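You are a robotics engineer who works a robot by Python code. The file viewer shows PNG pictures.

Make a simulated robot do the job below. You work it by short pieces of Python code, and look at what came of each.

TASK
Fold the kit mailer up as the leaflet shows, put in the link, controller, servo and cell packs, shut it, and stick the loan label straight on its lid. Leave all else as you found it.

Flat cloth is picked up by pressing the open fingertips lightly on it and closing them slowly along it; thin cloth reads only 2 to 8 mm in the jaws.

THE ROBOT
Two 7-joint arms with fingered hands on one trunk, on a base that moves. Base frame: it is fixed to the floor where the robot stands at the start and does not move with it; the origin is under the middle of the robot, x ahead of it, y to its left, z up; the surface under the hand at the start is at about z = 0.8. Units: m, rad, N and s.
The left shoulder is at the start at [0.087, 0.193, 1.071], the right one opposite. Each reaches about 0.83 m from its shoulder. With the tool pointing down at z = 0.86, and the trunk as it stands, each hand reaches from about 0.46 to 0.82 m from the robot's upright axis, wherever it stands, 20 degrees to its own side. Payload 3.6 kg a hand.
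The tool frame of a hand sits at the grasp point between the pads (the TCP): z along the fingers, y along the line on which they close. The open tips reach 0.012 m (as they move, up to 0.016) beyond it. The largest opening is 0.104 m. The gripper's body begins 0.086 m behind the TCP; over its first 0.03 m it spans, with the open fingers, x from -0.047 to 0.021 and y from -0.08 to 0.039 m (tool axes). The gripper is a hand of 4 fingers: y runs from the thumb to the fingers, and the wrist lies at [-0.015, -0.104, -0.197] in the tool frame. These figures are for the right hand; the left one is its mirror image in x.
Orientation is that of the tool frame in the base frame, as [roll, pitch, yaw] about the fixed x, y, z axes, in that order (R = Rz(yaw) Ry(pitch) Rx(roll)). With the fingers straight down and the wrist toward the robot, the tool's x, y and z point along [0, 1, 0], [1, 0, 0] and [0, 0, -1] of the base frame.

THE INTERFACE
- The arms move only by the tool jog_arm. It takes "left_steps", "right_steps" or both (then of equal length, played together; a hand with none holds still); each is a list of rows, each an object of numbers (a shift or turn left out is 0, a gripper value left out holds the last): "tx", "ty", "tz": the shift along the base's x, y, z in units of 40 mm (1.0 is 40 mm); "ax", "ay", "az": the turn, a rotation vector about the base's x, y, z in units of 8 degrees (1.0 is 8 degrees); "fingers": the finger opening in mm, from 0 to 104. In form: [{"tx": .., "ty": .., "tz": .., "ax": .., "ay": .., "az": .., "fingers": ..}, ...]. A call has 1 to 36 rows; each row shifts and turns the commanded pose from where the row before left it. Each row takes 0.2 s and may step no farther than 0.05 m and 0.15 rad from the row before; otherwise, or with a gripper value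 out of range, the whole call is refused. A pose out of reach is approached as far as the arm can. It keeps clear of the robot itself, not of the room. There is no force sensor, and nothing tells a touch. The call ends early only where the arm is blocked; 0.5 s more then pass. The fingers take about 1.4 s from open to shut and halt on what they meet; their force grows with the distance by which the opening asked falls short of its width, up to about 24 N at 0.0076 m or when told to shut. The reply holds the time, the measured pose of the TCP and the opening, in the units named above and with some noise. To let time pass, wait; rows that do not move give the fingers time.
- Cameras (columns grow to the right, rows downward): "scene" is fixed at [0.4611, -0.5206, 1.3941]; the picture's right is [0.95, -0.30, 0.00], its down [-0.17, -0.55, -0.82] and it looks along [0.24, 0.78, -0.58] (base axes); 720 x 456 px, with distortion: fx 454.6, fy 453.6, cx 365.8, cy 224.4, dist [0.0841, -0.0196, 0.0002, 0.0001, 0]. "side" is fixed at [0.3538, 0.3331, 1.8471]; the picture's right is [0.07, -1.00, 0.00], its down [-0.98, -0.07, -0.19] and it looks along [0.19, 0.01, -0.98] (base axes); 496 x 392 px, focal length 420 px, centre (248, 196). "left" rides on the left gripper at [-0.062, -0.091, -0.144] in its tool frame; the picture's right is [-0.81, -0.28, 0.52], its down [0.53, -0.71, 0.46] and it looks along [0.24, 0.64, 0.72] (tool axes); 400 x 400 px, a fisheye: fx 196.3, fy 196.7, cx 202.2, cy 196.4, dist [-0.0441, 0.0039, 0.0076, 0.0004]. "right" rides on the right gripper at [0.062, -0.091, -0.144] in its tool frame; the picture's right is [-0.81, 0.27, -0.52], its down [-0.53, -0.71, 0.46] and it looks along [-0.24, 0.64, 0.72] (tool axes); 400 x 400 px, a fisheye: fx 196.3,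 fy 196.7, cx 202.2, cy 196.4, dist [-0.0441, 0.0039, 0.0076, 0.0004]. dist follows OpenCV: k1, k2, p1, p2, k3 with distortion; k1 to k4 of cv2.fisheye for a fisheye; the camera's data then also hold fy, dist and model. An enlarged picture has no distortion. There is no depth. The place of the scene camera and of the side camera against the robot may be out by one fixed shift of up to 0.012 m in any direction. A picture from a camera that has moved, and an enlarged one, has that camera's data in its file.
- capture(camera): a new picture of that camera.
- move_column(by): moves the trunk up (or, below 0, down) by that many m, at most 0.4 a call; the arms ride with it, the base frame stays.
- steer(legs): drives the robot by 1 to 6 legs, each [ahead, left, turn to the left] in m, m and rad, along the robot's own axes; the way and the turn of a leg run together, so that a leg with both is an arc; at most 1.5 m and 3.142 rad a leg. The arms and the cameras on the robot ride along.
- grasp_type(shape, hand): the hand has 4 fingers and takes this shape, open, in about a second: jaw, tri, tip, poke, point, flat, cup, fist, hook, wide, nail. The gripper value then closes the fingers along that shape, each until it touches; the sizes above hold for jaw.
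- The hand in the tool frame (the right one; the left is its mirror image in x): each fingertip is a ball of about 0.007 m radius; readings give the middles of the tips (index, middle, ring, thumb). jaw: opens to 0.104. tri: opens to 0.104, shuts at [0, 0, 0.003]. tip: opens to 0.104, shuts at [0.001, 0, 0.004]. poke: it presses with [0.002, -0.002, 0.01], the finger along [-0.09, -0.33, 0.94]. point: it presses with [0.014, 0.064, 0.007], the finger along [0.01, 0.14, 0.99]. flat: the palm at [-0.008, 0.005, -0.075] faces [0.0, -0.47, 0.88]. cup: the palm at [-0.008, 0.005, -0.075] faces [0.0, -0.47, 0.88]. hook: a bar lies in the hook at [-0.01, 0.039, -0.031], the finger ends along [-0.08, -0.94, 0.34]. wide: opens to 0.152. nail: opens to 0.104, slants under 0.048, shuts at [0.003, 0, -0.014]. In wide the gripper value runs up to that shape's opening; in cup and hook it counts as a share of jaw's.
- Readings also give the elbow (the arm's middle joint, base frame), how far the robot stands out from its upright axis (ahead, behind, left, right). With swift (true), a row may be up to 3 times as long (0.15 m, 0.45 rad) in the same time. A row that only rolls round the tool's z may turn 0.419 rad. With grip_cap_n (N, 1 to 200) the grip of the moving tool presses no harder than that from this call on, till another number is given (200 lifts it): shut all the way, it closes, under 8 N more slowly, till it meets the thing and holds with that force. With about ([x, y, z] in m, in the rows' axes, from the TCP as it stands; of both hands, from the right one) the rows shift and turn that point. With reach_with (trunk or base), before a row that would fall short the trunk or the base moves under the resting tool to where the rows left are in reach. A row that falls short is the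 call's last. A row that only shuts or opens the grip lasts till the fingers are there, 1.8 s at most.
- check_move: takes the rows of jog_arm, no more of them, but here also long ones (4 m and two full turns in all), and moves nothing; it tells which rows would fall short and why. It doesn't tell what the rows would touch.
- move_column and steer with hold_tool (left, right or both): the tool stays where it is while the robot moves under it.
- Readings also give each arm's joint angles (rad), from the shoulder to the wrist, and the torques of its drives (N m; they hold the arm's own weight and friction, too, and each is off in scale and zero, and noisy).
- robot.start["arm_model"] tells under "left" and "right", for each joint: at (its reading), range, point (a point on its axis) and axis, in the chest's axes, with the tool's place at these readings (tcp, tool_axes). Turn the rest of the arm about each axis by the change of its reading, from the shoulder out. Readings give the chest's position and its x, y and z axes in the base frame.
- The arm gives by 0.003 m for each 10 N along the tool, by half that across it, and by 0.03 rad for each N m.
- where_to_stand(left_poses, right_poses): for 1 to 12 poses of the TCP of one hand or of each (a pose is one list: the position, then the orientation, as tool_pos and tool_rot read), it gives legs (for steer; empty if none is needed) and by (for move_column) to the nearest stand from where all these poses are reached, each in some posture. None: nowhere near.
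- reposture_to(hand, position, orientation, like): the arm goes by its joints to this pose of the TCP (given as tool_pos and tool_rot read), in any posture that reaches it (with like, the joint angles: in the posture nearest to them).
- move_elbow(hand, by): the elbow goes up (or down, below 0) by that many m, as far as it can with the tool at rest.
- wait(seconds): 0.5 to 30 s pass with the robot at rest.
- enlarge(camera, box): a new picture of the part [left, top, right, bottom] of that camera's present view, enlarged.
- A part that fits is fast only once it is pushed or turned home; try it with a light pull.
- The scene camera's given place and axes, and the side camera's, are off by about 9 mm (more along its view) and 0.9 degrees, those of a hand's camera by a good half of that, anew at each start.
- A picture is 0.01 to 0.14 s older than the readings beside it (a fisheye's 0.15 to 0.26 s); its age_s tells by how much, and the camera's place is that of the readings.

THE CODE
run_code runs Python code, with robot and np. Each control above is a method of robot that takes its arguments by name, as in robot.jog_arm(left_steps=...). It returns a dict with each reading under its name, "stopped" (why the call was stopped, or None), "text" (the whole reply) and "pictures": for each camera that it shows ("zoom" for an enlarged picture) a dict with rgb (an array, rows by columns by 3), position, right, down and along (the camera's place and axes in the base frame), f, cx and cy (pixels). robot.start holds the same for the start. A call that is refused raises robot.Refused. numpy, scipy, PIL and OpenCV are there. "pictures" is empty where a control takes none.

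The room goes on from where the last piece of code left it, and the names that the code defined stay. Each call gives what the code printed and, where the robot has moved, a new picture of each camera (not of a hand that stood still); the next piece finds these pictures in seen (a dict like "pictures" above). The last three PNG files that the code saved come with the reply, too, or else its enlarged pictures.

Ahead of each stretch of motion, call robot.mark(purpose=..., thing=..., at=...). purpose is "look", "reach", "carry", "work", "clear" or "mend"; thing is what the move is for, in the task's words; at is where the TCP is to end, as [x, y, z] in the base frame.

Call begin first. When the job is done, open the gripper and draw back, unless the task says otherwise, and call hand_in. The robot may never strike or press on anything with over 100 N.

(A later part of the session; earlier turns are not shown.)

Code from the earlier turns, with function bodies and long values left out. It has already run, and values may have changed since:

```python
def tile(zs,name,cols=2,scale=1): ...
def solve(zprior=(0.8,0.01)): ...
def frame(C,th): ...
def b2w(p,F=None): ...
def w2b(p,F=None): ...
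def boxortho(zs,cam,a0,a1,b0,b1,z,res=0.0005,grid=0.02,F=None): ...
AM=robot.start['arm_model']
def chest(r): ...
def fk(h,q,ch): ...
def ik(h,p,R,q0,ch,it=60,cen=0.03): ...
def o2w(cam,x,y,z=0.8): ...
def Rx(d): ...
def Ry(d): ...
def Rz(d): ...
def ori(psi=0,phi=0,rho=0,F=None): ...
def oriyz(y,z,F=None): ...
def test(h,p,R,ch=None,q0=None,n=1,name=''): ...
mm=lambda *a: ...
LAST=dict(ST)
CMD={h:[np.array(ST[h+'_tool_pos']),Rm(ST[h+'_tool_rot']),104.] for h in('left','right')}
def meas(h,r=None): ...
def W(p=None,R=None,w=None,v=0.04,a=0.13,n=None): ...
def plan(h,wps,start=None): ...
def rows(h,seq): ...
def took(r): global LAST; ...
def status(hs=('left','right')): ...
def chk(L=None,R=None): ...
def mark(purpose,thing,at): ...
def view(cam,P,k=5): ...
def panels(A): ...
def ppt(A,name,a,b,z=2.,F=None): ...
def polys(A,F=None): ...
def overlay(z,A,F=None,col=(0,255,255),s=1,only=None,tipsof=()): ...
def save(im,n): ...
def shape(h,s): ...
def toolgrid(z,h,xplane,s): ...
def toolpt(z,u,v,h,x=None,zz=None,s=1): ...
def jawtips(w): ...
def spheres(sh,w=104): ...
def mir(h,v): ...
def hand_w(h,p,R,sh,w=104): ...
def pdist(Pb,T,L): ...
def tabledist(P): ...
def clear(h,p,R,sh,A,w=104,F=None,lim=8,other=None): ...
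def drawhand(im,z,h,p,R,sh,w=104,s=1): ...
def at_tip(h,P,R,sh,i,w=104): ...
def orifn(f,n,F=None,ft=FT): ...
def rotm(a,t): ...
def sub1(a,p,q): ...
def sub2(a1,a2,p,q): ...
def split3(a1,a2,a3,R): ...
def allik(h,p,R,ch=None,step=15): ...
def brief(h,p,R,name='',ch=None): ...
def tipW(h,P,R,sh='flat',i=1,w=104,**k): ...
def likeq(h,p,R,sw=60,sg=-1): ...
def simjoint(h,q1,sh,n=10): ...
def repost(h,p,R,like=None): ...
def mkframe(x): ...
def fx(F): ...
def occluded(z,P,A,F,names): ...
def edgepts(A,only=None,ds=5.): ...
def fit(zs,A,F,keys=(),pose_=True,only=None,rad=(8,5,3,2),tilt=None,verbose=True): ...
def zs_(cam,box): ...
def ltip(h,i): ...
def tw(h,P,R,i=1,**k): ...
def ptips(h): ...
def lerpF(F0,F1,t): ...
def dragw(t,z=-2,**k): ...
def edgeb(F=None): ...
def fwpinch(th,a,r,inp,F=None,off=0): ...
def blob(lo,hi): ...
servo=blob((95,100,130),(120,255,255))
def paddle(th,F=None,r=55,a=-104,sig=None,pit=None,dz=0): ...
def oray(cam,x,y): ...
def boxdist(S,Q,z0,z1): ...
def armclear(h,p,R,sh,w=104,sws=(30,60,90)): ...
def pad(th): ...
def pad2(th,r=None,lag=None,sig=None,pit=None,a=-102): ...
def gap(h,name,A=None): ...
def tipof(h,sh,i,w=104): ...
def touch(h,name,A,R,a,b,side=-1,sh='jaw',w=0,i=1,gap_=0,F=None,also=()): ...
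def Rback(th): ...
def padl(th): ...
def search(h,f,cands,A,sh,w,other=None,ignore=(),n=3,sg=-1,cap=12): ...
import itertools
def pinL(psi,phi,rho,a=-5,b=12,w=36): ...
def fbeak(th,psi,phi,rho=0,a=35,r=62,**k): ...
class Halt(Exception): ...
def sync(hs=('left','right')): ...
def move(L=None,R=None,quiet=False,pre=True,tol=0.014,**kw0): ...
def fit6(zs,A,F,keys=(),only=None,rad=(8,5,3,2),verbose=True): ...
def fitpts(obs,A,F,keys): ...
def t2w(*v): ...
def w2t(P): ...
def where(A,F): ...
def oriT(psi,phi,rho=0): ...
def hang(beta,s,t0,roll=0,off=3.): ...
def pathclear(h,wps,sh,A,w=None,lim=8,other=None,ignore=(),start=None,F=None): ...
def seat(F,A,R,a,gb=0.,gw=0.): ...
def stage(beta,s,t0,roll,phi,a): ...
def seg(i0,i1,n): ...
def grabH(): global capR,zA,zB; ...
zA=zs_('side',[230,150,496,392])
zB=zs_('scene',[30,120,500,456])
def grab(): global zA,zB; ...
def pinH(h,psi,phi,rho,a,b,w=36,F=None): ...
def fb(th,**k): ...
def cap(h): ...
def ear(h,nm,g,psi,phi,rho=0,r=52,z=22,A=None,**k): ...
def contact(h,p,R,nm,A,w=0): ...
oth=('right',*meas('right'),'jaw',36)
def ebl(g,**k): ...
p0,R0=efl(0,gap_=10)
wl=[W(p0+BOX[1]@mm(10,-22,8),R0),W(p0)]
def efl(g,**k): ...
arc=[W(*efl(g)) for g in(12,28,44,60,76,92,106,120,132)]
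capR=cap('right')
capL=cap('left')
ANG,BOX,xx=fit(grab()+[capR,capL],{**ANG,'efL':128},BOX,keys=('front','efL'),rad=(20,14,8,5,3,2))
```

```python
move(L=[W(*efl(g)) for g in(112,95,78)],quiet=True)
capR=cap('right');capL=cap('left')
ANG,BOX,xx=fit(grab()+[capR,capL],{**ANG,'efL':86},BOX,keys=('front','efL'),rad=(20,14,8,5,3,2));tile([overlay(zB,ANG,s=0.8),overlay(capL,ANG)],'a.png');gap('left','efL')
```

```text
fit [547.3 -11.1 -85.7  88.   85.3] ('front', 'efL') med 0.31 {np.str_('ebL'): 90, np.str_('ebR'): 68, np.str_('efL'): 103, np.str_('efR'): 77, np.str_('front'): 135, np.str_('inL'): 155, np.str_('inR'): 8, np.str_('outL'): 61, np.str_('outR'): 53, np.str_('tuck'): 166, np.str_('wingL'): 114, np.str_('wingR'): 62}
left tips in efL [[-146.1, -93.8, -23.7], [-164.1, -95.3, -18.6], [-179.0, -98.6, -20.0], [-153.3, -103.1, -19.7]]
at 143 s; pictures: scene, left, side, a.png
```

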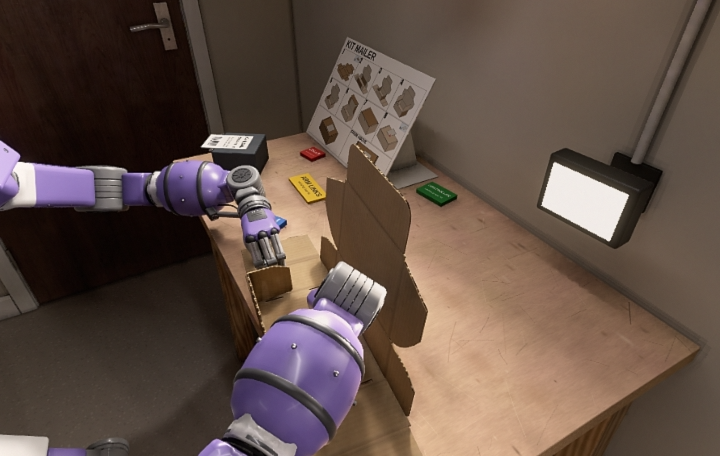

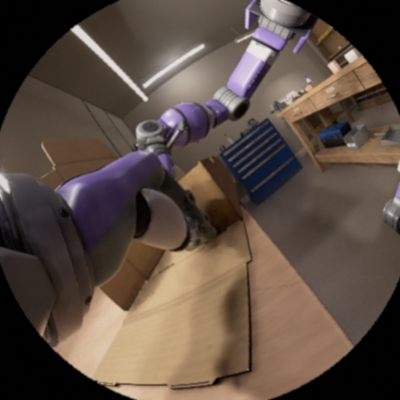

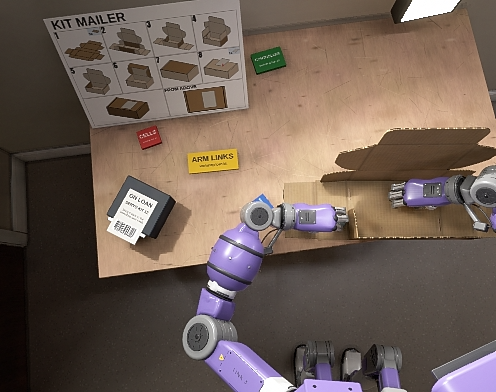

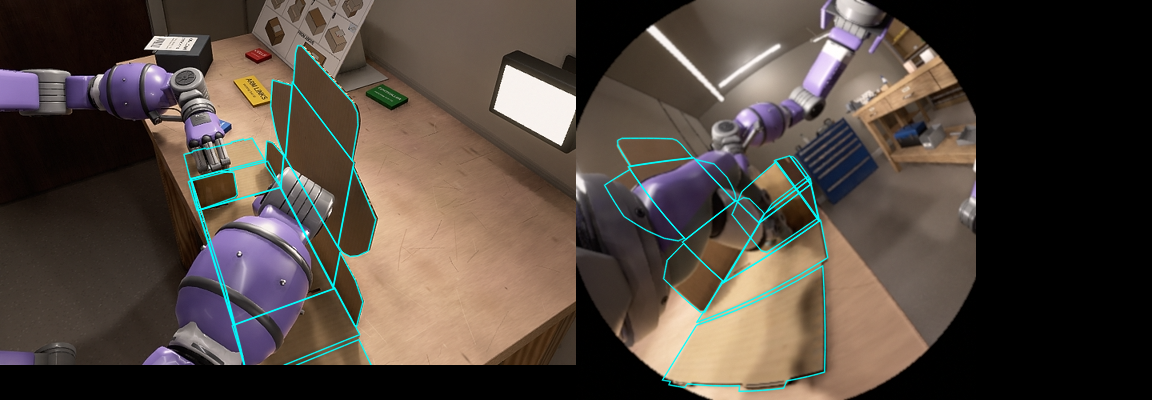

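```python
move(L=[W(*efl(g)) for g in(95,112,126,138,120,100,84)],quiet=True)
def ebl(g,**k): return ear('left','ebL',g,np.interp(g,[0,60,133],[-75,-75,-65]),np.interp(g,[0,60,133],[32,38,38]),np.interp(g,[0,45,90,133],[-18,-10,0,10]),r=np.interp(g,[0,45,90,115],[52,46,46,54]),z=26,**k)
def objclear(h,wps,start=None):
    m=999
    for p,R,w in plan(h,wps,start):
        S,r_,g=hand_w(h,p,R,'jaw',w);m=min(m,(boxdist(S,servo,0.8,0.815)-r_).min())
    return round(m,1)
capR=cap('right');capL=cap('left')
ANG,BOX,xx=fit(grab()+[capR,capL],{**ANG,'efL':90},BOX,keys=('front','efL','back'),rad=(14,8,5,3,2));save(overlay(zA,ANG,s=0.8),'a.png')
for g in(0,20,40,60,90,115,134):
    A={**ANG,'ebL':g};p,R=ebl(g);print('b',g,contact('left',p,R,'ebL',A),{k:v for k,v in clear('left',p,R,'jaw',A,w=0,other=oth).items() if k[0]!='ebL'},max([round(x[1],2) for x in allik('left',p,R)]+[-1]))
p0,R0=ebl(3,gap_=8)
wl=[W(b2w(mm(-222,20,48)),ori(-78,36,-8)),W(p0+BOX[1]@mm(-55,5,12),R0),W(p0)];pathclear('left',wl,'jaw',ANG,lim=12)
arc=[W(*ebl(g)) for g in(15,30,45,60,76,92,106,120,133)];print(objclear('left',wl+arc))
```

```text
fit [547.4 -10.9 -85.7  87.5  87.2  83.9] ('front', 'efL', 'back') med 0.34 {np.str_('ebL'): 90, np.str_('ebR'): 68, np.str_('efL'): 93, np.str_('efR'): 71, np.str_('front'): 135, np.str_('inL'): 128, np.str_('inR'): 8, np.str_('outL'): 59, np.str_('outR'): 56, np.str_('tuck'): 175, np.str_('wingL'): 114, np.str_('wingR'): 57}
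b 0 (13, [-188.0, 101.0, -9.0]) {} 0.81
b 20 (0, [-167.0, 106.0, -7.0]) {} 0.97
b 40 (0, [-170.0, 105.0, -7.0]) {} 1.08
b 60 (0, [-173.0, 103.0, -7.0]) {} 1.1
b 90 (0, [-177.0, 102.0, -7.0]) {} 0.85
b 115 (11, [-173.0, 121.0, -9.0]) {('efL', 13): 2.4} 0.71
b 134 (12, [-159.0, 128.0, -9.0]) {('efL', 13): -3.5} 0.66
left worst {'ebL': (10.9, (13,), 7)}
46.3
at 147 s; pictures: scene, left, side, a.png
```

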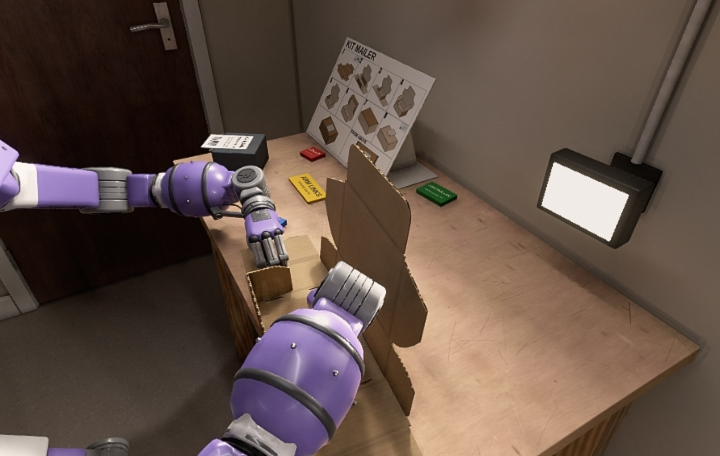

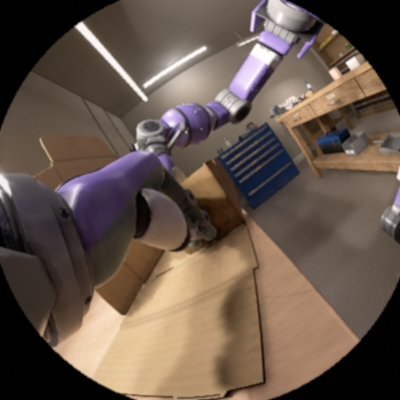

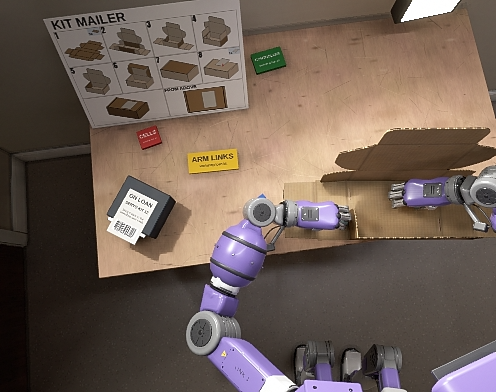

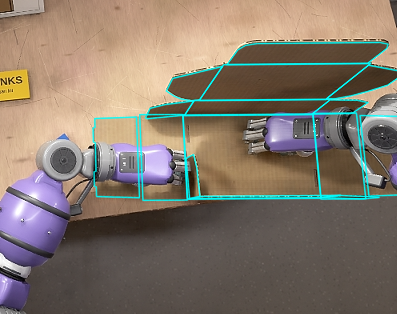

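```python
def ebl(g,**k): return ear('left','ebL',g,np.interp(g,[0,60,133],[-78,-78,-78]),np.interp(g,[0,60,133],[32,38,38]),np.interp(g,[0,45,90,133],[-20,-10,0,12]),r=np.interp(g,[0,45,90,115],[50,46,46,52]),z=26,**k)
for g in(115,133):
    A={**ANG,'ebL':g};p,R=ebl(g);print('b',g,contact('left',p,R,'ebL',A),{k:v for k,v in clear('left',p,R,'jaw',A,w=0,other=oth).items() if k[0]!='ebL'})
p0,R0=ebl(3,gap_=8)
wl=[W(b2w(mm(-222,20,48)),ori(-78,36,-8)),W(p0+BOX[1]@mm(-55,5,12),R0),W(p0)]
arc=[W(*ebl(g)) for g in(15,30,45,60,76,92,106,120,133)]
mark('reach','kit mailer back left ear',p0);move(L=wl,quiet=True)
mark('work','kit mailer back left ear',arc[-1]['p']);move(L=arc,quiet=True)
capR=cap('right');capL=cap('left')
ANG,BOX,xx=fit(grab()+[capR,capL],{**ANG,'ebL':130},BOX,keys=('back','ebL','efL'),rad=(20,14,8,5,3,2));tile([overlay(zA,ANG),overlay(capR,ANG)],'a.png');gap('left','ebL')
```

```text
b 115 (12, [-156.0, 128.0, -9.0]) {('efL', 10): 6.2}
b 133 (2, [-154.0, 111.0, -7.0]) {('efL', 13): 7.7}
fit [547.5 -11.7 -85.7  81.8 124.8 100.5] ('back', 'ebL', 'efL') med 0.46 {np.str_('ebL'): 39, np.str_('ebR'): 67, np.str_('efL'): 119, np.str_('efR'): 80, np.str_('front'): 135, np.str_('inL'): 54, np.str_('inR'): 7, np.str_('outL'): 75, np.str_('outR'): 53, np.str_('tuck'): 173, np.str_('wingL'): 101, np.str_('wingR'): 68}
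left tips in ebL [[-182.8, 90.6, -16.6], [-166.6, 96.7, -12.3], [-153.0, 104.8, -6.7], [-179.8, 103.9, -12.6]]
at 152 s; pictures: scene, left, side, a.png
```

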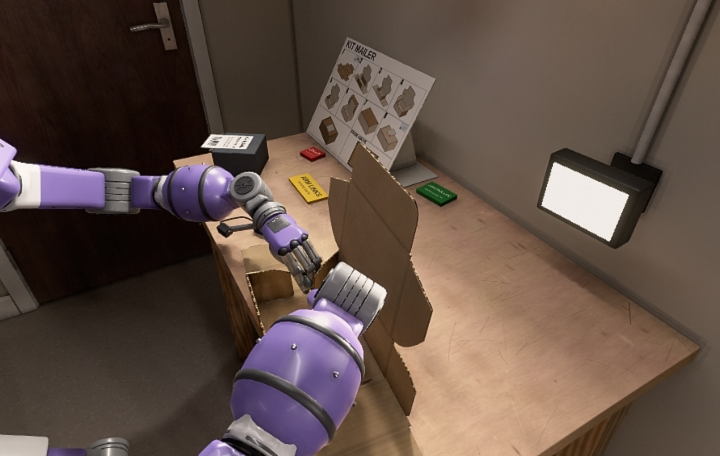

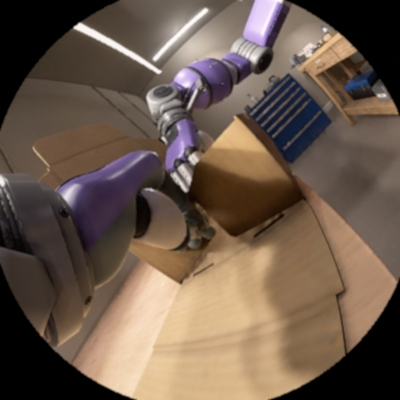

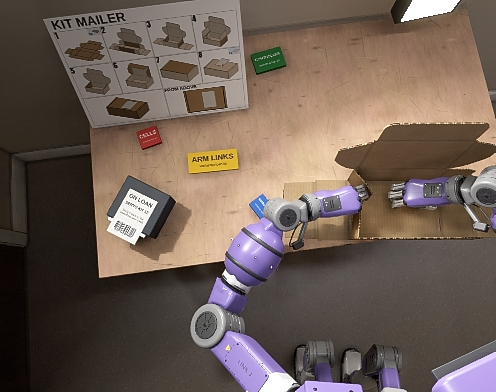

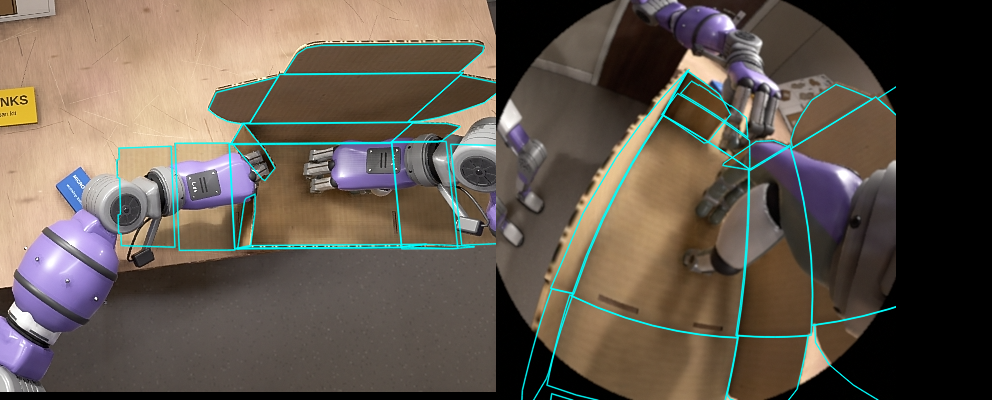

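```python
N=BOX[1]@panels(ANG)['ebL'][0][:3,2]
p=CMD['left'][0]+N*0.0048
pe=b2w(mm(-175,12,60));mark('clear','kit mailer back left ear',pe)
move(L=[W(p,n=1),W(n=1)]+[W(*ebl(g)) for g in(120,100,80)]+[W(pe)],quiet=True)
capR=cap('right');capL=cap('left')
ANG,BOX,xx=fit(grab()+[capL],{**ANG,'ebL':90,'efL':90,'back':84},BOX,keys=('back','front','ebL','efL'),rad=(14,8,5,3,2));tile([overlay(zA,ANG),overlay(capL,ANG)],'a.png');print(edgeb())
```

```text
fit [548.  -11.5 -85.7  78.9  86.3  87.4  84.2] ('back', 'front', 'ebL', 'efL') med 0.42 {np.str_('ebL'): 61, np.str_('ebR'): 45, np.str_('efL'): 98, np.str_('efR'): 66, np.str_('front'): 87, np.str_('inL'): 118, np.str_('inR'): 30, np.str_('outL'): 66, np.str_('outR'): 32, np.str_('tuck'): 99, np.str_('wingL'): 66, np.str_('wingR'): 87}
[-108.4, -98.1, -87.6, -77.6, -72.5, -57.3]
at 154 s; pictures: scene, left, side, a.png
```

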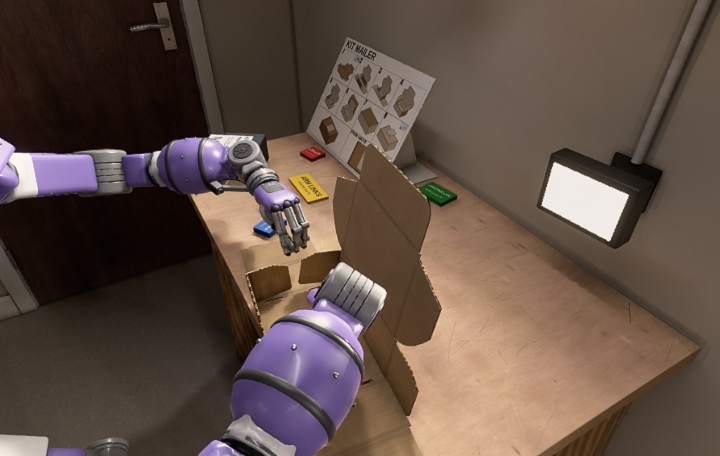

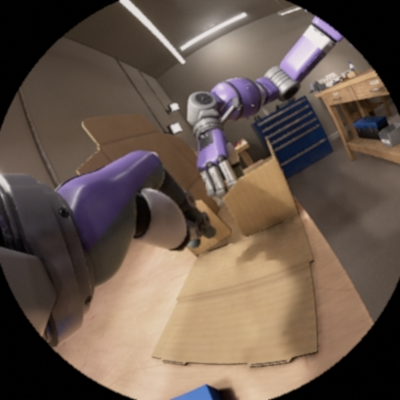

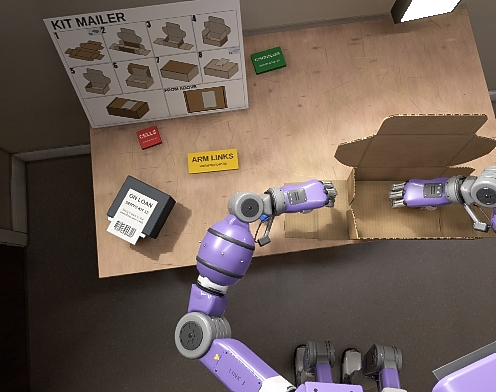

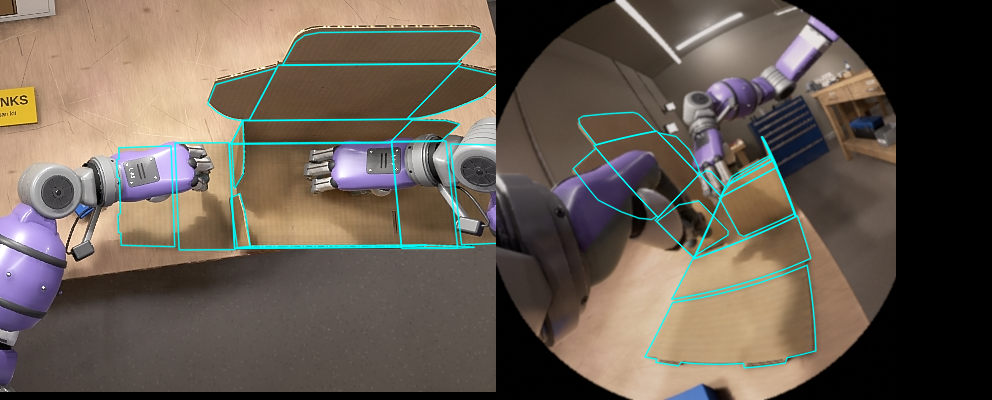

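```python
def efr(g,**k): return ear('right','efR',g,np.interp(g,[0,133],[75,92]),np.interp(g,[0,80,133],[25,42,38]),-np.interp(g,[0,45,90,133],[24,14,0,-14]),r=np.interp(g,[0,60,90,115],[50,46,52,62]),z=26,**k)
def ebr(g,**k): return ear('right','ebR',g,np.interp(g,[0,60,133],[62,70,78]),np.interp(g,[0,60,133],[28,36,38]),-np.interp(g,[0,45,90,133],[-20,-10,0,12]),r=np.interp(g,[0,45,90,115],[48,46,46,52]),z=24,**k)
PL=pinH('left',-88,0,0,-18,12);print(clear('left',*PL,'jaw',ANG,w=36,lim=15));brief('left',*PL)
oth=('left',*PL,'jaw',36)
mg=lambda h,p,R:max([round(float(x[1]),2) for x in allik(h,p,R) if x[2][5]<0]+[-1])
for g in(0,45,90,133):
    A={**ANG,'efR':g};p,R=efr(g);print('f',g,contact('right',p,R,'efR',A),{k:v for k,v in clear('right',p,R,'jaw',A,w=0,other=oth).items() if k[0]!='efR'},mg('right',p,R))
for g in(0,20,40,60,90,115,133):
    A={**ANG,'efR':88,'ebR':g};p,R=ebr(g);print('b',g,contact('right',p,R,'ebR',A),{k:v for k,v in clear('right',p,R,'jaw',A,w=0,other=oth).items() if k[0]!='ebR'},mg('right',p,R))
p0,R0=efr(0,gap_=10)
wr=[W(CMD['right'][0]+BOX[1]@mm(25,-8,50),w=0),W(b2w(mm(135,-35,108)),ori(76,15,-8)),W(p0+BOX[1]@mm(5,-14,75),R0),W(p0)]
wl=[W(b2w(mm(-140,5,108)),ori(-88,10),w=36,n=3),W(b2w(mm(-55,0,100)),PL[1],n=4),W(PL[0]+[0,0,0.008]),W(PL[0]-[0,0,0.005],v=0.007)]
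def bothclear(wl,wr,sh='jaw'):
    a=plan('left',wl);b=plan('right',wr);n=max(len(a),len(b));a+=[a[-1]]*(n-len(a));b+=[b[-1]]*(n-len(b));m=[]
    for (p,R,w),(p2,R2,w2) in zip(a,b):
        P,r,g=hand_w('left',p,R,sh,w);P2,r2,g2=hand_w('right',p2,R2,sh,w2);m.append((np.linalg.norm(P[:,None]-P2[None],axis=2)*1000-r[:,None]-r2[None]).min())
    print('hands apart',round(min(m)));return min(m)
pathclear('right',wr,'jaw',ANG,lim=15,ignore=('base','table'));pathclear('left',wl,'jaw',ANG,lim=15,ignore=('base','table'));bothclear(wl,wr)
```

```text
{('base', 0): 3.5, ('base', 1): 2.5, ('base', 2): 6.7, ('base', 3): 3.9, ('base', 13): 11.7, ('table', 1): 4.5}
 wr [0.55 0.14 1.01] | q6+ sw 0..135 best 105 m0.63 [ 2.3  0.6 -1.9  1.5 -1.   0.8  2.4] | q6- sw 0..120 best 90 m0.92 [ 2.1  0.6 -1.6  1.5  1.9 -0.9 -0.7]
f 0 (2, [170.0, -112.0, -7.0]) {} 0.43
f 45 (12, [172.0, -127.0, -9.0]) {} 0.72
f 90 (11, [169.0, -121.0, -9.0]) {} 0.55
f 133 (0, [166.0, -108.0, -7.0]) {} 0.54
b 0 (13, [197.0, 108.0, -7.0]) {} 0.41
b 20 (10, [166.0, 130.0, -9.0]) {} 0.68
b 40 (10, [170.0, 120.0, -9.0]) {} 0.66
b 60 (10, [176.0, 118.0, -9.0]) {} 0.68
b 90 (0, [177.0, 98.0, -7.0]) {} 0.73
b 115 (12, [158.0, 127.0, -9.0]) {} 0.78
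b 133 (2, [154.0, 110.0, -7.0]) {} 0.8
right worst {'efR': (7.8, (2,), 9)}
left worst {}
hands apart 144
at 154 s; pictures: none, as the robot has not moved
```

```python
mark('reach','kit mailer front right ear',p0);move(L=wl,R=wr)
ANG,BOX,xx=fit(grab(),ANG,BOX,keys=('back','front'),rad=(8,5,3,2))
arc=[W(*efr(g)) for g in(12,28,44,60,76,92,106,120,130,139)];mark('work','kit mailer front right ear',arc[-1]['p'])
move(R=arc,quiet=True)
capR=cap('right');capL=cap('left')
def grab(): 
    global zA,zB
    zA=zs_('side',[275,110,496,300]);zB=zs_('scene',[150,120,560,456]);return [zA,zB]
ANG,BOX,xx=fit(grab()+[capR],{**ANG,'efR':130},BOX,keys=('front','efR'),rad=(20,14,8,5,3,2));tile([overlay(zA,ANG),overlay(capR,ANG)],'a.png');gap('right','efR')
```

```text
left box [-41.7  -0.3  15.9] err(box) [ 1.2 -0.7  5.2] rot err [0.4 0.1 0.1] w 0.0362 q [ 1.74  0.56 -1.13  1.56  1.56 -1.22 -0.61]
right box [ 171.6 -122.4   23.9] err(box) [ 0.6 -0.8  2.7] rot err [-0.3 -0.1  0.2] w 0.0 q [ 1.1   1.48 -0.86  2.11  2.44 -0.54 -1.78]
t 157.5 stopped None
fit [547.4 -11.6 -85.8  78.1  86.6] ('back', 'front') med 0.34 {np.str_('ebL'): 5, np.str_('ebR'): 75, np.str_('efL'): 25, np.str_('efR'): 69, np.str_('front'): 76, np.str_('inL'): 55, np.str_('inR'): 28, np.str_('outL'): 15, np.str_('outR'): 45, np.str_('tuck'): 125, np.str_('wingL'): 71, np.str_('wingR'): 70}
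fit [547.1 -11.8 -85.7  88.1 139. ] ('front', 'efR') med 0.34 {np.str_('ebL'): 5, np.str_('ebR'): 64, np.str_('efL'): 36, np.str_('efR'): 83, np.str_('front'): 114, np.str_('inL'): 54, np.str_('inR'): 28, np.str_('outL'): 11, np.str_('outR'): 56, np.str_('tuck'): 186, np.str_('wingL'): 78, np.str_('wingR'): 71}
right tips in efR [[162.5, -105.7, -10.0], [171.6, -99.7, -23.5], [183.1, -98.9, -36.5], [163.5, -103.8, -17.8]]
at 160 s; pictures: scene, right, left, side, a.png
```

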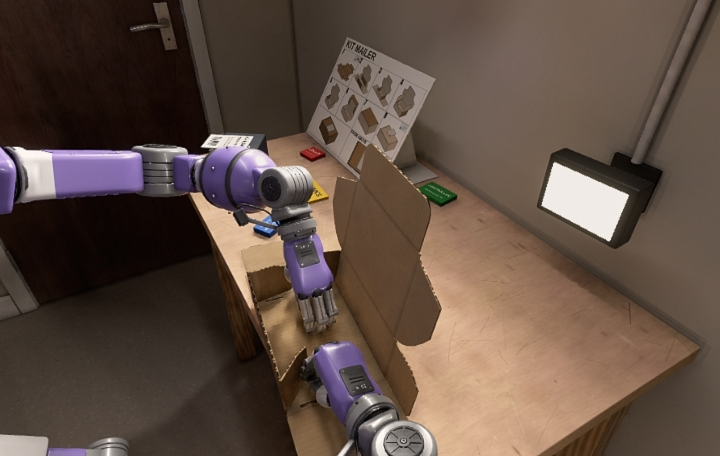

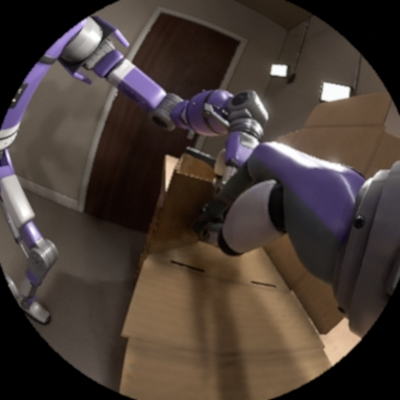

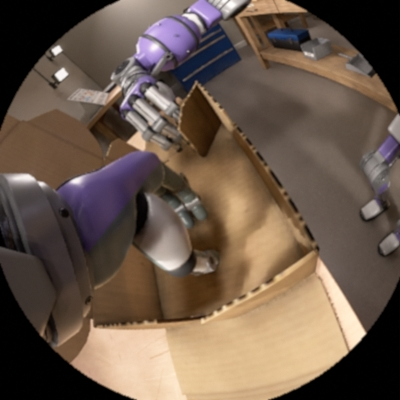

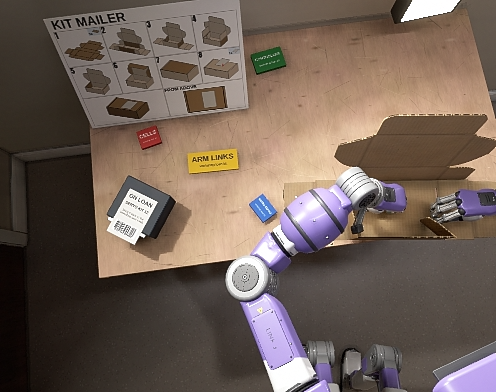

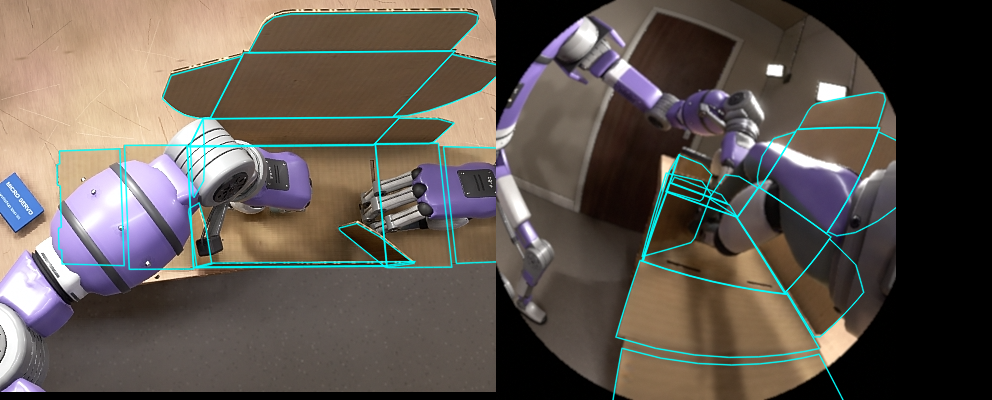

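```python
p0,R0=ebr(18);p0=p0+BOX[1]@mm(4,30,0)
wr=[W(*efr(g)) for g in(120,100,88)]+[W(b2w(mm(222,10,45)),ori(72,34,8)),W(p0+BOX[1]@mm(55,0,12),R0),W(p0)]
c=pathclear('right',wr[3:],'jaw',{**ANG,'efR':98},lim=12,start=(*efr(88),0))
arc=[W(*ebr(g)) for g in(18,32,46,60,76,92,106,120,131)]
if c>3:
    mark('reach','kit mailer back right ear',p0);move(R=wr,quiet=True)
    ANG,BOX,xx=fit(grab(),{**ANG,'efR':97},BOX,keys=('front','efR','back','ebR'),rad=(14,8,5,3,2))
    mark('work','kit mailer back right ear',arc[-1]['p']);move(R=arc,quiet=True)
    ANG,BOX,xx=fit(grab(),{**ANG,'ebR':127},BOX,keys=('back','ebR','efR'),rad=(14,8,5,3,2));save(overlay(zA,ANG,s=1.2),'a.png');gap('right','ebR')
```

```text
right worst {'ebR': (6.5, (13,), 7)}
Traceback (most recent call last):
  File "code82", line 6, in <module>
    mark('reach','kit mailer back right ear',p0);move(R=wr,quiet=True)
                                                 ~~~~^^^^^^^^^^^^^^^^^
  File "code60", line 14, in move
    if 'short' in t: raise Halt('not moved: '+t[:t.find('fingertips')][:500])
                     ^^^^^^^^^^^^^^^^^^^^^^^^^^^^^^^^^^^^^^^^^^^^^^^^^^^^^^^^
Halt: not moved: right hand would fall short: row 9 (row 9: the arm is stretched; short by 0.023 m and 0.035 rad; another posture of the arm reaches the last pose; with reach_with the robot looks for a place from which the rows are in reach)
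right
at 160 s; pictures: scene, side
```

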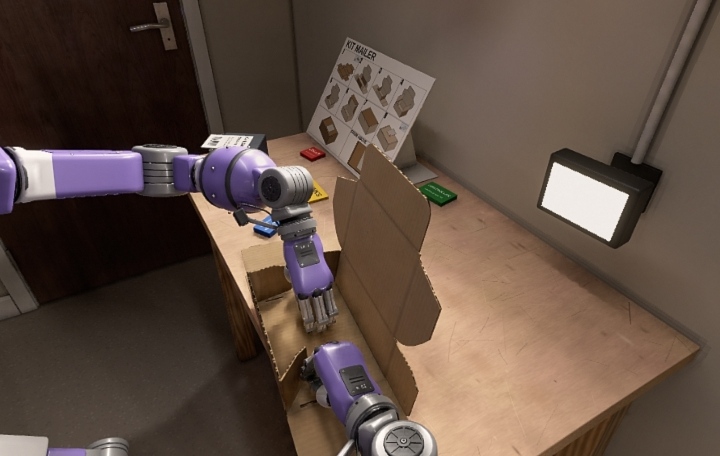

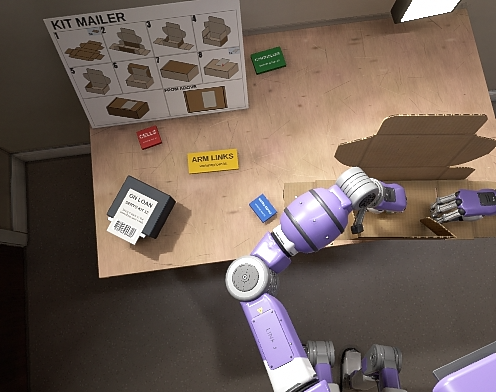

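```python
def wd(h,p,R): 
    ch=chest(LAST);return np.linalg.norm(p+R@mir(h,[-.015,-.104,-.197])-(ch[0]+ch[1]@np.array(AM[h]['point'][1])))
A={**ANG,'efR':98}
res_=[]
for psi,phi,rho,r in itertools.product((45,55,65),(25,35,42),(0,8,16),(52,60)):
    R=ori(psi,phi,rho);T,L=panels(A)['ebR']
    p=b2w((T@np.array([115.5+r,76.5+24,1,1]))[:3]/1000)-R@tipof('right','jaw',0,0)-BOX[1]@T[:3,2]*0.014
    cl=clear('right',p,R,'jaw',A,w=0,lim=10);res_.append((round(wd('right',p+BOX[1]@mm(35,0,0),R),3),min(list(cl.values())+[10]),psi,phi,rho,r))
print(sorted([x for x in res_ if x[1]>3])[:8],[round(wd('right',*ebr(g)),3) for g in(18,32,46,60)])
```

```text
[(np.float64(0.614), 3.8, 65, 25, 16, 60)] [np.float64(0.573), np.float64(0.562), np.float64(0.549), np.float64(0.536)]
at 160 s; pictures: none, as the robot has not moved
```

```python
res_=[]
for psi,phi,rho,r,w in itertools.product((30,42,55),(10,22,34),(-10,0,12),(56,),(0,24)):
    R=ori(psi,phi,rho);T,L=panels(A)['ebR']
    p=b2w((T@np.array([115.5+r,76.5+(26 if w==0 else 36),1,1]))[:3]/1000)-R@tipof('right','jaw',0,w)-BOX[1]@T[:3,2]*0.013
    cl=min(min(list(clear('right',p+BOX[1]@mm(d,0,0),R,'jaw',A,w=w,lim=10).values())+[10]) for d in(0,15,30));res_.append((round(float(wd('right',p+BOX[1]@mm(35,0,0),R)),3),cl,psi,phi,rho,r,w))
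print(sorted([x for x in res_ if x[1]>2])[:10])
```

```text
[(0.477, 2.3, 30, 10, 0, 56, 24), (0.506, 4.9, 30, 10, 12, 56, 24), (0.54, 4.9, 42, 10, 12, 56, 24), (0.569, 2.4, 55, 22, 12, 56, 24), (0.577, 4.9, 55, 10, 12, 56, 24)]
at 160 s; pictures: none, as the robot has not moved
```

```python
def ebr2(g,**k):
    f=lambda v:np.interp(g,[0,30,60,90,133],v);w=float(f([24,20,8,0,0]))
    R=ori(f([42,55,68,73,78]),f([10,18,32,37,38]),f([12,12,8,0,-12]))
    p,R=touch('right','ebR',{**ANG,'ebR':g},R,115.5+f([58,56,58,60,66]),76.5+f([34,30,24,20,16]),-1,'jaw',w,0,**k)
    return W(p,R,w=w)
for g in(0,15,30,45,60,90,115,131):
    A={**ANG,'efR':98,'ebR':g};q=ebr2(g);print(g,contact('right',q['p'],q['R'],'ebR',A,q['w']),{k:v for k,v in clear('right',q['p'],q['R'],'jaw',A,w=q['w'],other=oth).items() if k[0]!='ebR'},round(wd('right',q['p'],q['R']),3))
s0=ebr2(0,gap_=5)
wr=[W(*efr(g)) for g in(120,100,88)]+[W(b2w(mm(215,-5,48)),ori(60,22,6),w=24),W(s0['p']+BOX[1]@mm(42,-5,4),s0['R']),s0]
c=pathclear('right',wr[3:],'jaw',{**ANG,'efR':98},lim=12,start=(*efr(88),0))
```

```text
0 (0, [174.0, 110.0, -7.0]) {} 0.523
15 (10, [171.0, 144.0, -9.0]) {} 0.523
30 (10, [171.0, 142.0, -9.0]) {} 0.526
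45 (10, [174.0, 131.0, -9.0]) {} 0.526
60 (10, [175.0, 119.0, -9.0]) {} 0.53
90 (0, [175.0, 96.0, -7.0]) {} 0.512
115 (12, [154.0, 125.0, -9.0]) {} 0.501
131 (2, [155.0, 108.0, -7.0]) {} 0.498
right worst {'ebR': (3.6, (0,), 8), 'wingR': (12.0, (20,), 9)}
at 160 s; pictures: none, as the robot has not moved
```

```python
arc=[ebr2(g) for g in(15,30,45,60,76,92,106,120,131)]
mark('reach','kit mailer back right ear',s0['p']);move(R=wr,quiet=True)
ANG,BOX,xx=fit(grab(),{**ANG,'efR':97},BOX,keys=('front','efR','back','ebR'),rad=(14,8,5,3,2));gap('right','ebR')
mark('work','kit mailer back right ear',arc[-1]['p']);move(R=arc,quiet=True)
ANG,BOX,xx=fit(grab(),{**ANG,'ebR':127},BOX,keys=('back','ebR','efR'),rad=(14,8,5,3,2));save(overlay(zA,ANG,s=1.2),'a.png');gap('right','ebR')
```

```text
fit [547.2 -11.7 -85.8  87.4  91.8  78.   -0. ] ('front', 'efR', 'back', 'ebR') med 0.34 {np.str_('ebL'): 5, np.str_('ebR'): 47, np.str_('efL'): 25, np.str_('efR'): 67, np.str_('front'): 74, np.str_('inL'): 52, np.str_('inR'): 10, np.str_('outL'): 14, np.str_('outR'): 34, np.str_('tuck'): 125, np.str_('wingL'): 71, np.str_('wingR'): 71}
right tips in ebR [[175.7, 110.5, -9.6], [188.0, 109.3, -21.4], [200.9, 112.0, -32.2], [204.3, 98.0, 14.3]]
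fit [546.6 -10.5 -86.3  79.9 126.9  94. ] ('back', 'ebR', 'efR') med 0.31 {np.str_('ebL'): 5, np.str_('ebR'): 43, np.str_('efL'): 23, np.str_('efR'): 55, np.str_('front'): 74, np.str_('inL'): 53, np.str_('inR'): 21, np.str_('outL'): 16, np.str_('outR'): 48, np.str_('tuck'): 124, np.str_('wingL'): 71, np.str_('wingR'): 71}
right tips in ebR [[179.5, 97.3, -14.0], [163.8, 101.2, -12.7], [149.6, 107.2, -7.6], [173.6, 98.9, -20.6]]
at 166 s; pictures: scene, right, left, side, a.png
```

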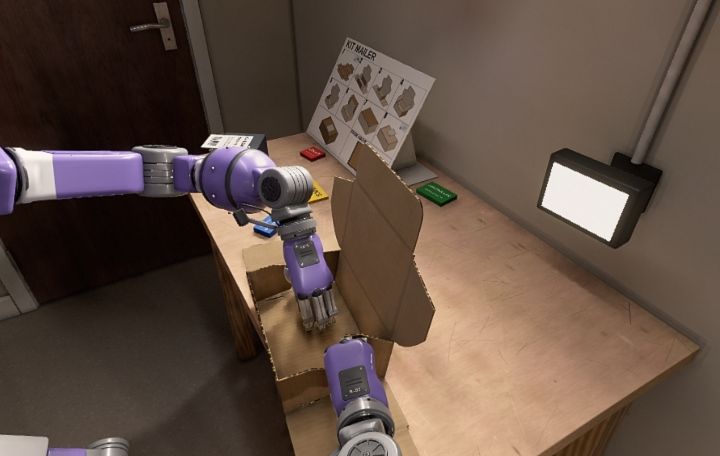

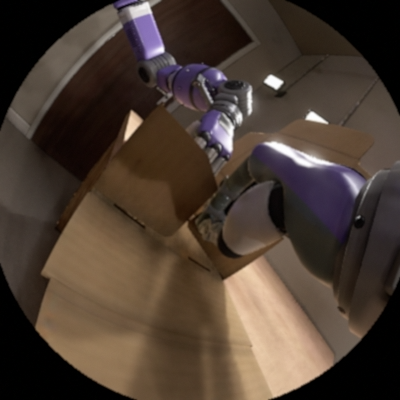

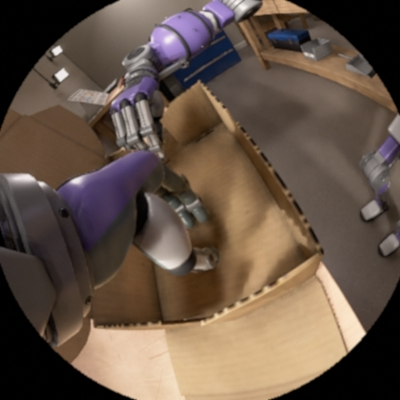

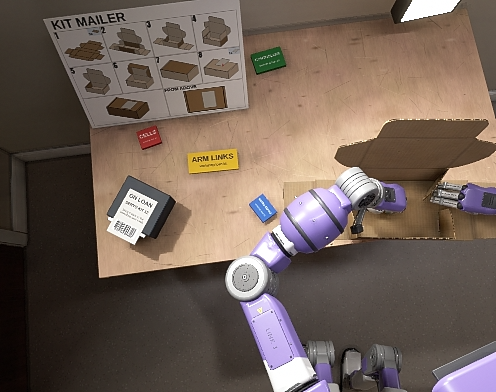

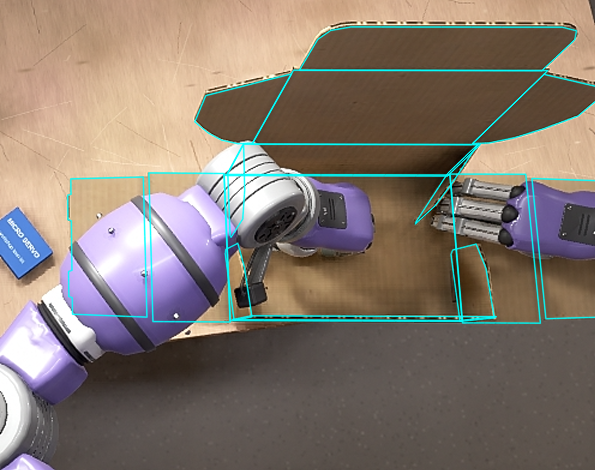

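```python
N=BOX[1]@panels(ANG)['ebR'][0][:3,2];pe=b2w(mm(172,-12,52));mark('clear','kit mailer back right ear',pe)
move(R=[W(CMD['right'][0]+N*0.0045,n=1),W(n=1)]+[ebr2(g) for g in(120,100,84)]+[W(pe)],quiet=True)
ANG,BOX,xx=fit(grab(),{**ANG,'ebR':89,'efR':92},BOX,keys=('back','front','ebR','efR'),rad=(14,8,5,3,2));save(overlay(zB,ANG,s=0.8),'a.png');print(edgeb())
def lift(h,al,io=None,A=None,gap_=0):
    n='R' if h=='right' else 'L';s=1 if h=='right' else -1;f=lambda v:float(np.interp(al,[0,20,40,60,75,90],v))
    io=f([0,10,15,18,20,20]) if io is None else io;A={**(A or ANG),'out'+n:al,'in'+n:io};w=f([0,0,0,14,36,52])
    R=ori(s*f([42,55,72,84,88,88]),f([85,82,76,70,68,68]))
    p,R=touch(h,'in'+n,A,R,s*f([205,205,215,232,246,252]),f([-60,-42,-20,-4,0,0]),-1,'jaw',w,1,gap_=gap_,also=('out'+n,))
    return W(p,R,w=w),A
def roll(h,io,A=None,al=90,d=None,zt=None,sq=0):
    """middle finger on the inner panel, thumb on the outer wall"""
    n='R' if h=='right' else 'L';s=1 if h=='right' else -1;A={**(A or ANG),'out'+n:al,'in'+n:io};pn=panels(A)
    d=np.interp(io,[20,120,180],[50,50,52]) if d is None else d;zt=np.interp(io,[20,90,120,150,180],[68,62,48,34,28]) if zt is None else zt
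    Pf=(pn['in'+n][0]@np.array([s*(203+d),0,-7.5,1]))[:3];Pt=(pn['out'+n][0]@np.array([s*(118+zt),0,-7.5,1]))[:3]
    v=Pf-Pt;w=np.linalg.norm(v)-14.6;phi=np.degrees(np.arctan2(v[2],-s*v[0]));R=ori(s*90,phi)
    c=(Pf+Pt)/2;c[1]=-11
    return W(b2w(c/1000)-R[:,2]*0.0035,R,w=max(0,w-sq)),A
oth=('left',*meas('left'),'jaw',36)
for al in(0,20,40,60,75,90):
    q,A=lift('right',al);print('lift',al,w2b(q['p']).round(3),clear('right',q['p'],q['R'],'jaw',A,w=q['w'],other=oth,lim=4),round(wd('right',q['p'],q['R']),3),mg('right',q['p'],q['R']))
for io in(20,45,70,90,120,150,170,180):
    q,A=roll('right',io);print('roll',io,w2b(q['p']).round(3),round(q['w']),clear('right',q['p'],q['R'],'jaw',A,w=q['w'],other=oth,lim=3),mg('right',q['p'],q['R']))
```

```text
fit [546.7 -10.6 -86.3  77.9  87.   88.7  93.9] ('back', 'front', 'ebR', 'efR') med 0.38 {np.str_('ebL'): 6, np.str_('ebR'): 51, np.str_('efL'): 23, np.str_('efR'): 53, np.str_('front'): 75, np.str_('inL'): 54, np.str_('inR'): 29, np.str_('outL'): 16, np.str_('outR'): 49, np.str_('tuck'): 125, np.str_('wingL'): 72, np.str_('wingR'): 75}
[-110.2, -99.1, -87.7, -76.9, -71.3, -55.0]
lift 0 [ 0.2   -0.071 -0.042] {('inR', 12): 0.0} 0.515 0.49
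lift 20 [ 0.207 -0.054  0.008] {('inR', 10): 0.7, ('inR', 11): 0.0, ('table', 3): 3.2} 0.517 0.51
lift 40 [ 0.201 -0.032  0.053] {('inR', 0): 0.0, ('inR', 1): 3.5, ('inR', 10): 1.4, ('inR', 11): 2.1} 0.539 0.44
lift 60 [ 0.182 -0.016  0.09 ] {('inR', 0): 0.0, ('inR', 1): 0.8} 0.556 0.31
lift 75 [ 0.156 -0.011  0.105] {('inR', 0): 0.4, ('inR', 1): 0.0} 0.553 0.31
lift 90 [ 0.124 -0.011  0.105] {('inR', 0): 0.5, ('inR', 1): 0.0} 0.54 0.4
roll 20 [ 0.121 -0.011  0.103] 55 {('outR', 3): 1.3, ('inR', 0): 0.8, ('inR', 1): -0.2} 0.36
roll 45 [ 0.109 -0.011  0.099] 58 {('outR', 3): 1.1, ('inR', 0): 0.8, ('inR', 1): -0.2} 0.49
roll 70 [ 0.101 -0.011  0.09 ] 57 {('outR', 3): 0.9, ('inR', 0): 0.8, ('inR', 1): -0.2} 0.55
roll 90 [ 0.097 -0.011  0.081] 55 {('outR', 3): 1.1, ('inR', 0): 0.9, ('inR', 1): -0.0} 0.65
roll 120 [ 0.097 -0.011  0.061] 49 {('outR', 3): 0.6, ('inR', 0): 0.6, ('inR', 1): -0.1} 0.75
roll 150 [ 0.103 -0.011  0.042] 33 {('outR', 3): 0.6, ('inR', 0): 0.6, ('inR', 1): 0.2, ('inR', 2): 2.5} 0.74
roll 170 [ 0.111 -0.011  0.035] 17 {('outR', 3): 0.5, ('inR', 0): 0.6, ('inR', 1): 0.4, ('inR', 2): 1.8} 0.79
roll 180 [ 0.115 -0.011  0.032] 8 {('efR', 0): -0.4, ('efR', 1): 0.6, ('outR', 3): 0.3, ('inR', 0): 0.3, ('inR', 1): 0.3, ('inR', 2): 1.1} 0.84
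at 168 s; pictures: scene, right, side, a.png
```

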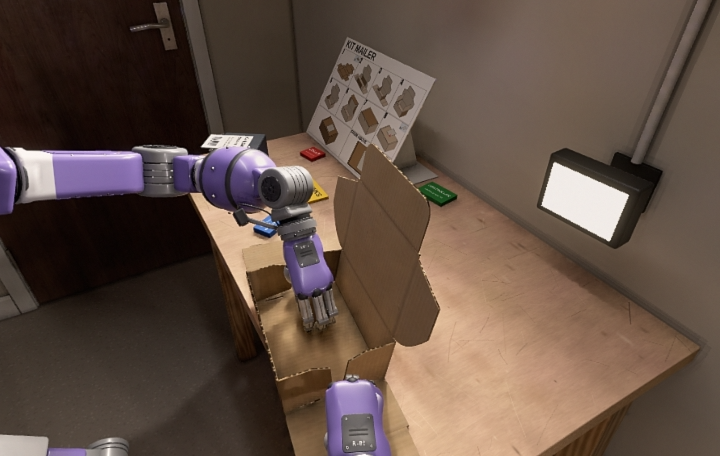

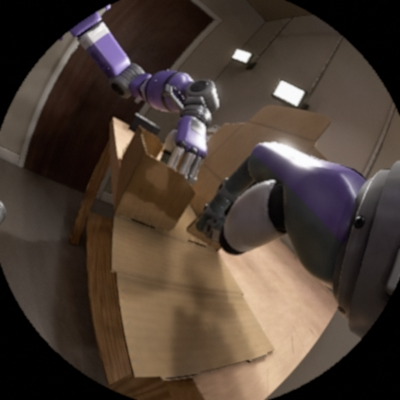

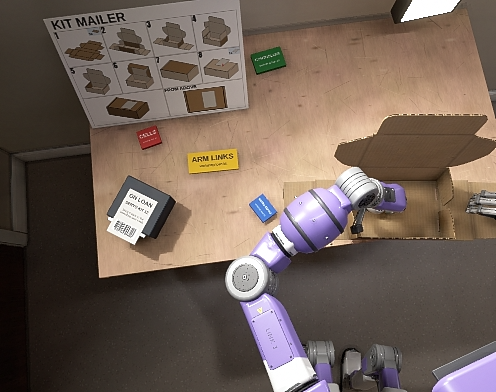

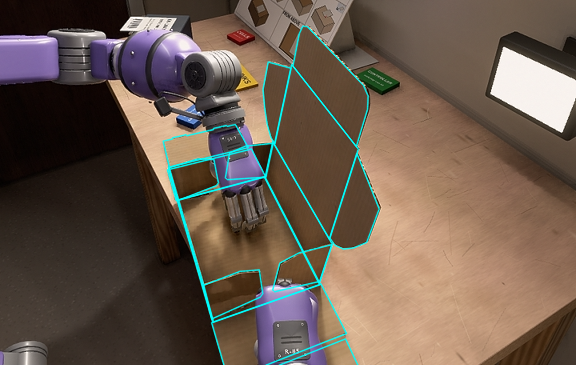

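```python
s0,_=lift('right',0,gap_=7)
wr=[W(b2w(mm(205,-105,35)),ori(55,60)),W(s0['p']+BOX[1]@mm(28,-62,8),s0['R']),W(s0['p'],v=0.03)]
c=pathclear('right',wr,'jaw',ANG,lim=12)
arc=[lift('right',al)[0] for al in(10,20,30,40,50,60,68,75,82,88)]
if c>2:
    mark('reach','kit mailer right side wall',s0['p']);move(R=wr,quiet=True)
    mark('work','kit mailer right side wall',arc[-1]['p']);move(R=arc)
    capL=cap('left')
    ANG,BOX,xx=fit(grab(),{**ANG,'outR':84,'inR':25},BOX,keys=('outR','inR','back'),rad=(20,14,8,5,3,2));tile([overlay(zB,ANG,s=0.9),overlay(capL,ANG)],'a.png');gap('right','inR');gap('right','outR')
```

```text
right worst {'inR': (6.4, (12,), 10), 'table': (4.0, (2,), 10)}
right box [131.5 -11.9 106.7] err(box) [ 3.3 -0.6  0.8] rot err [ 0.1 -0.2  0.3] w 0.0529 q [ 1.25  0.47 -0.18  1.09  2.33 -1.63 -1.4 ]
t 173.3 stopped None
fit [547.  -10.3 -86.3  91.5   9.4  77.9] ('outR', 'inR', 'back') med 0.34 {np.str_('ebL'): 6, np.str_('ebR'): 35, np.str_('efL'): 23, np.str_('efR'): 32, np.str_('front'): 74, np.str_('inL'): 53, np.str_('inR'): 111, np.str_('outL'): 16, np.str_('outR'): 45, np.str_('tuck'): 126, np.str_('wingL'): 72, np.str_('wingR'): 74}
right tips in inR [[249.4, -17.2, -8.8], [259.3, -0.8, -8.9], [251.6, 14.5, -13.1], [187.1, -12.4, -22.4]]
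right tips in outR [[250.4, -17.2, -0.6], [260.1, -0.8, 0.9], [253.2, 14.5, -4.5], [191.2, -12.4, -24.2]]
at 173 s; pictures: scene, right, side, a.png
```

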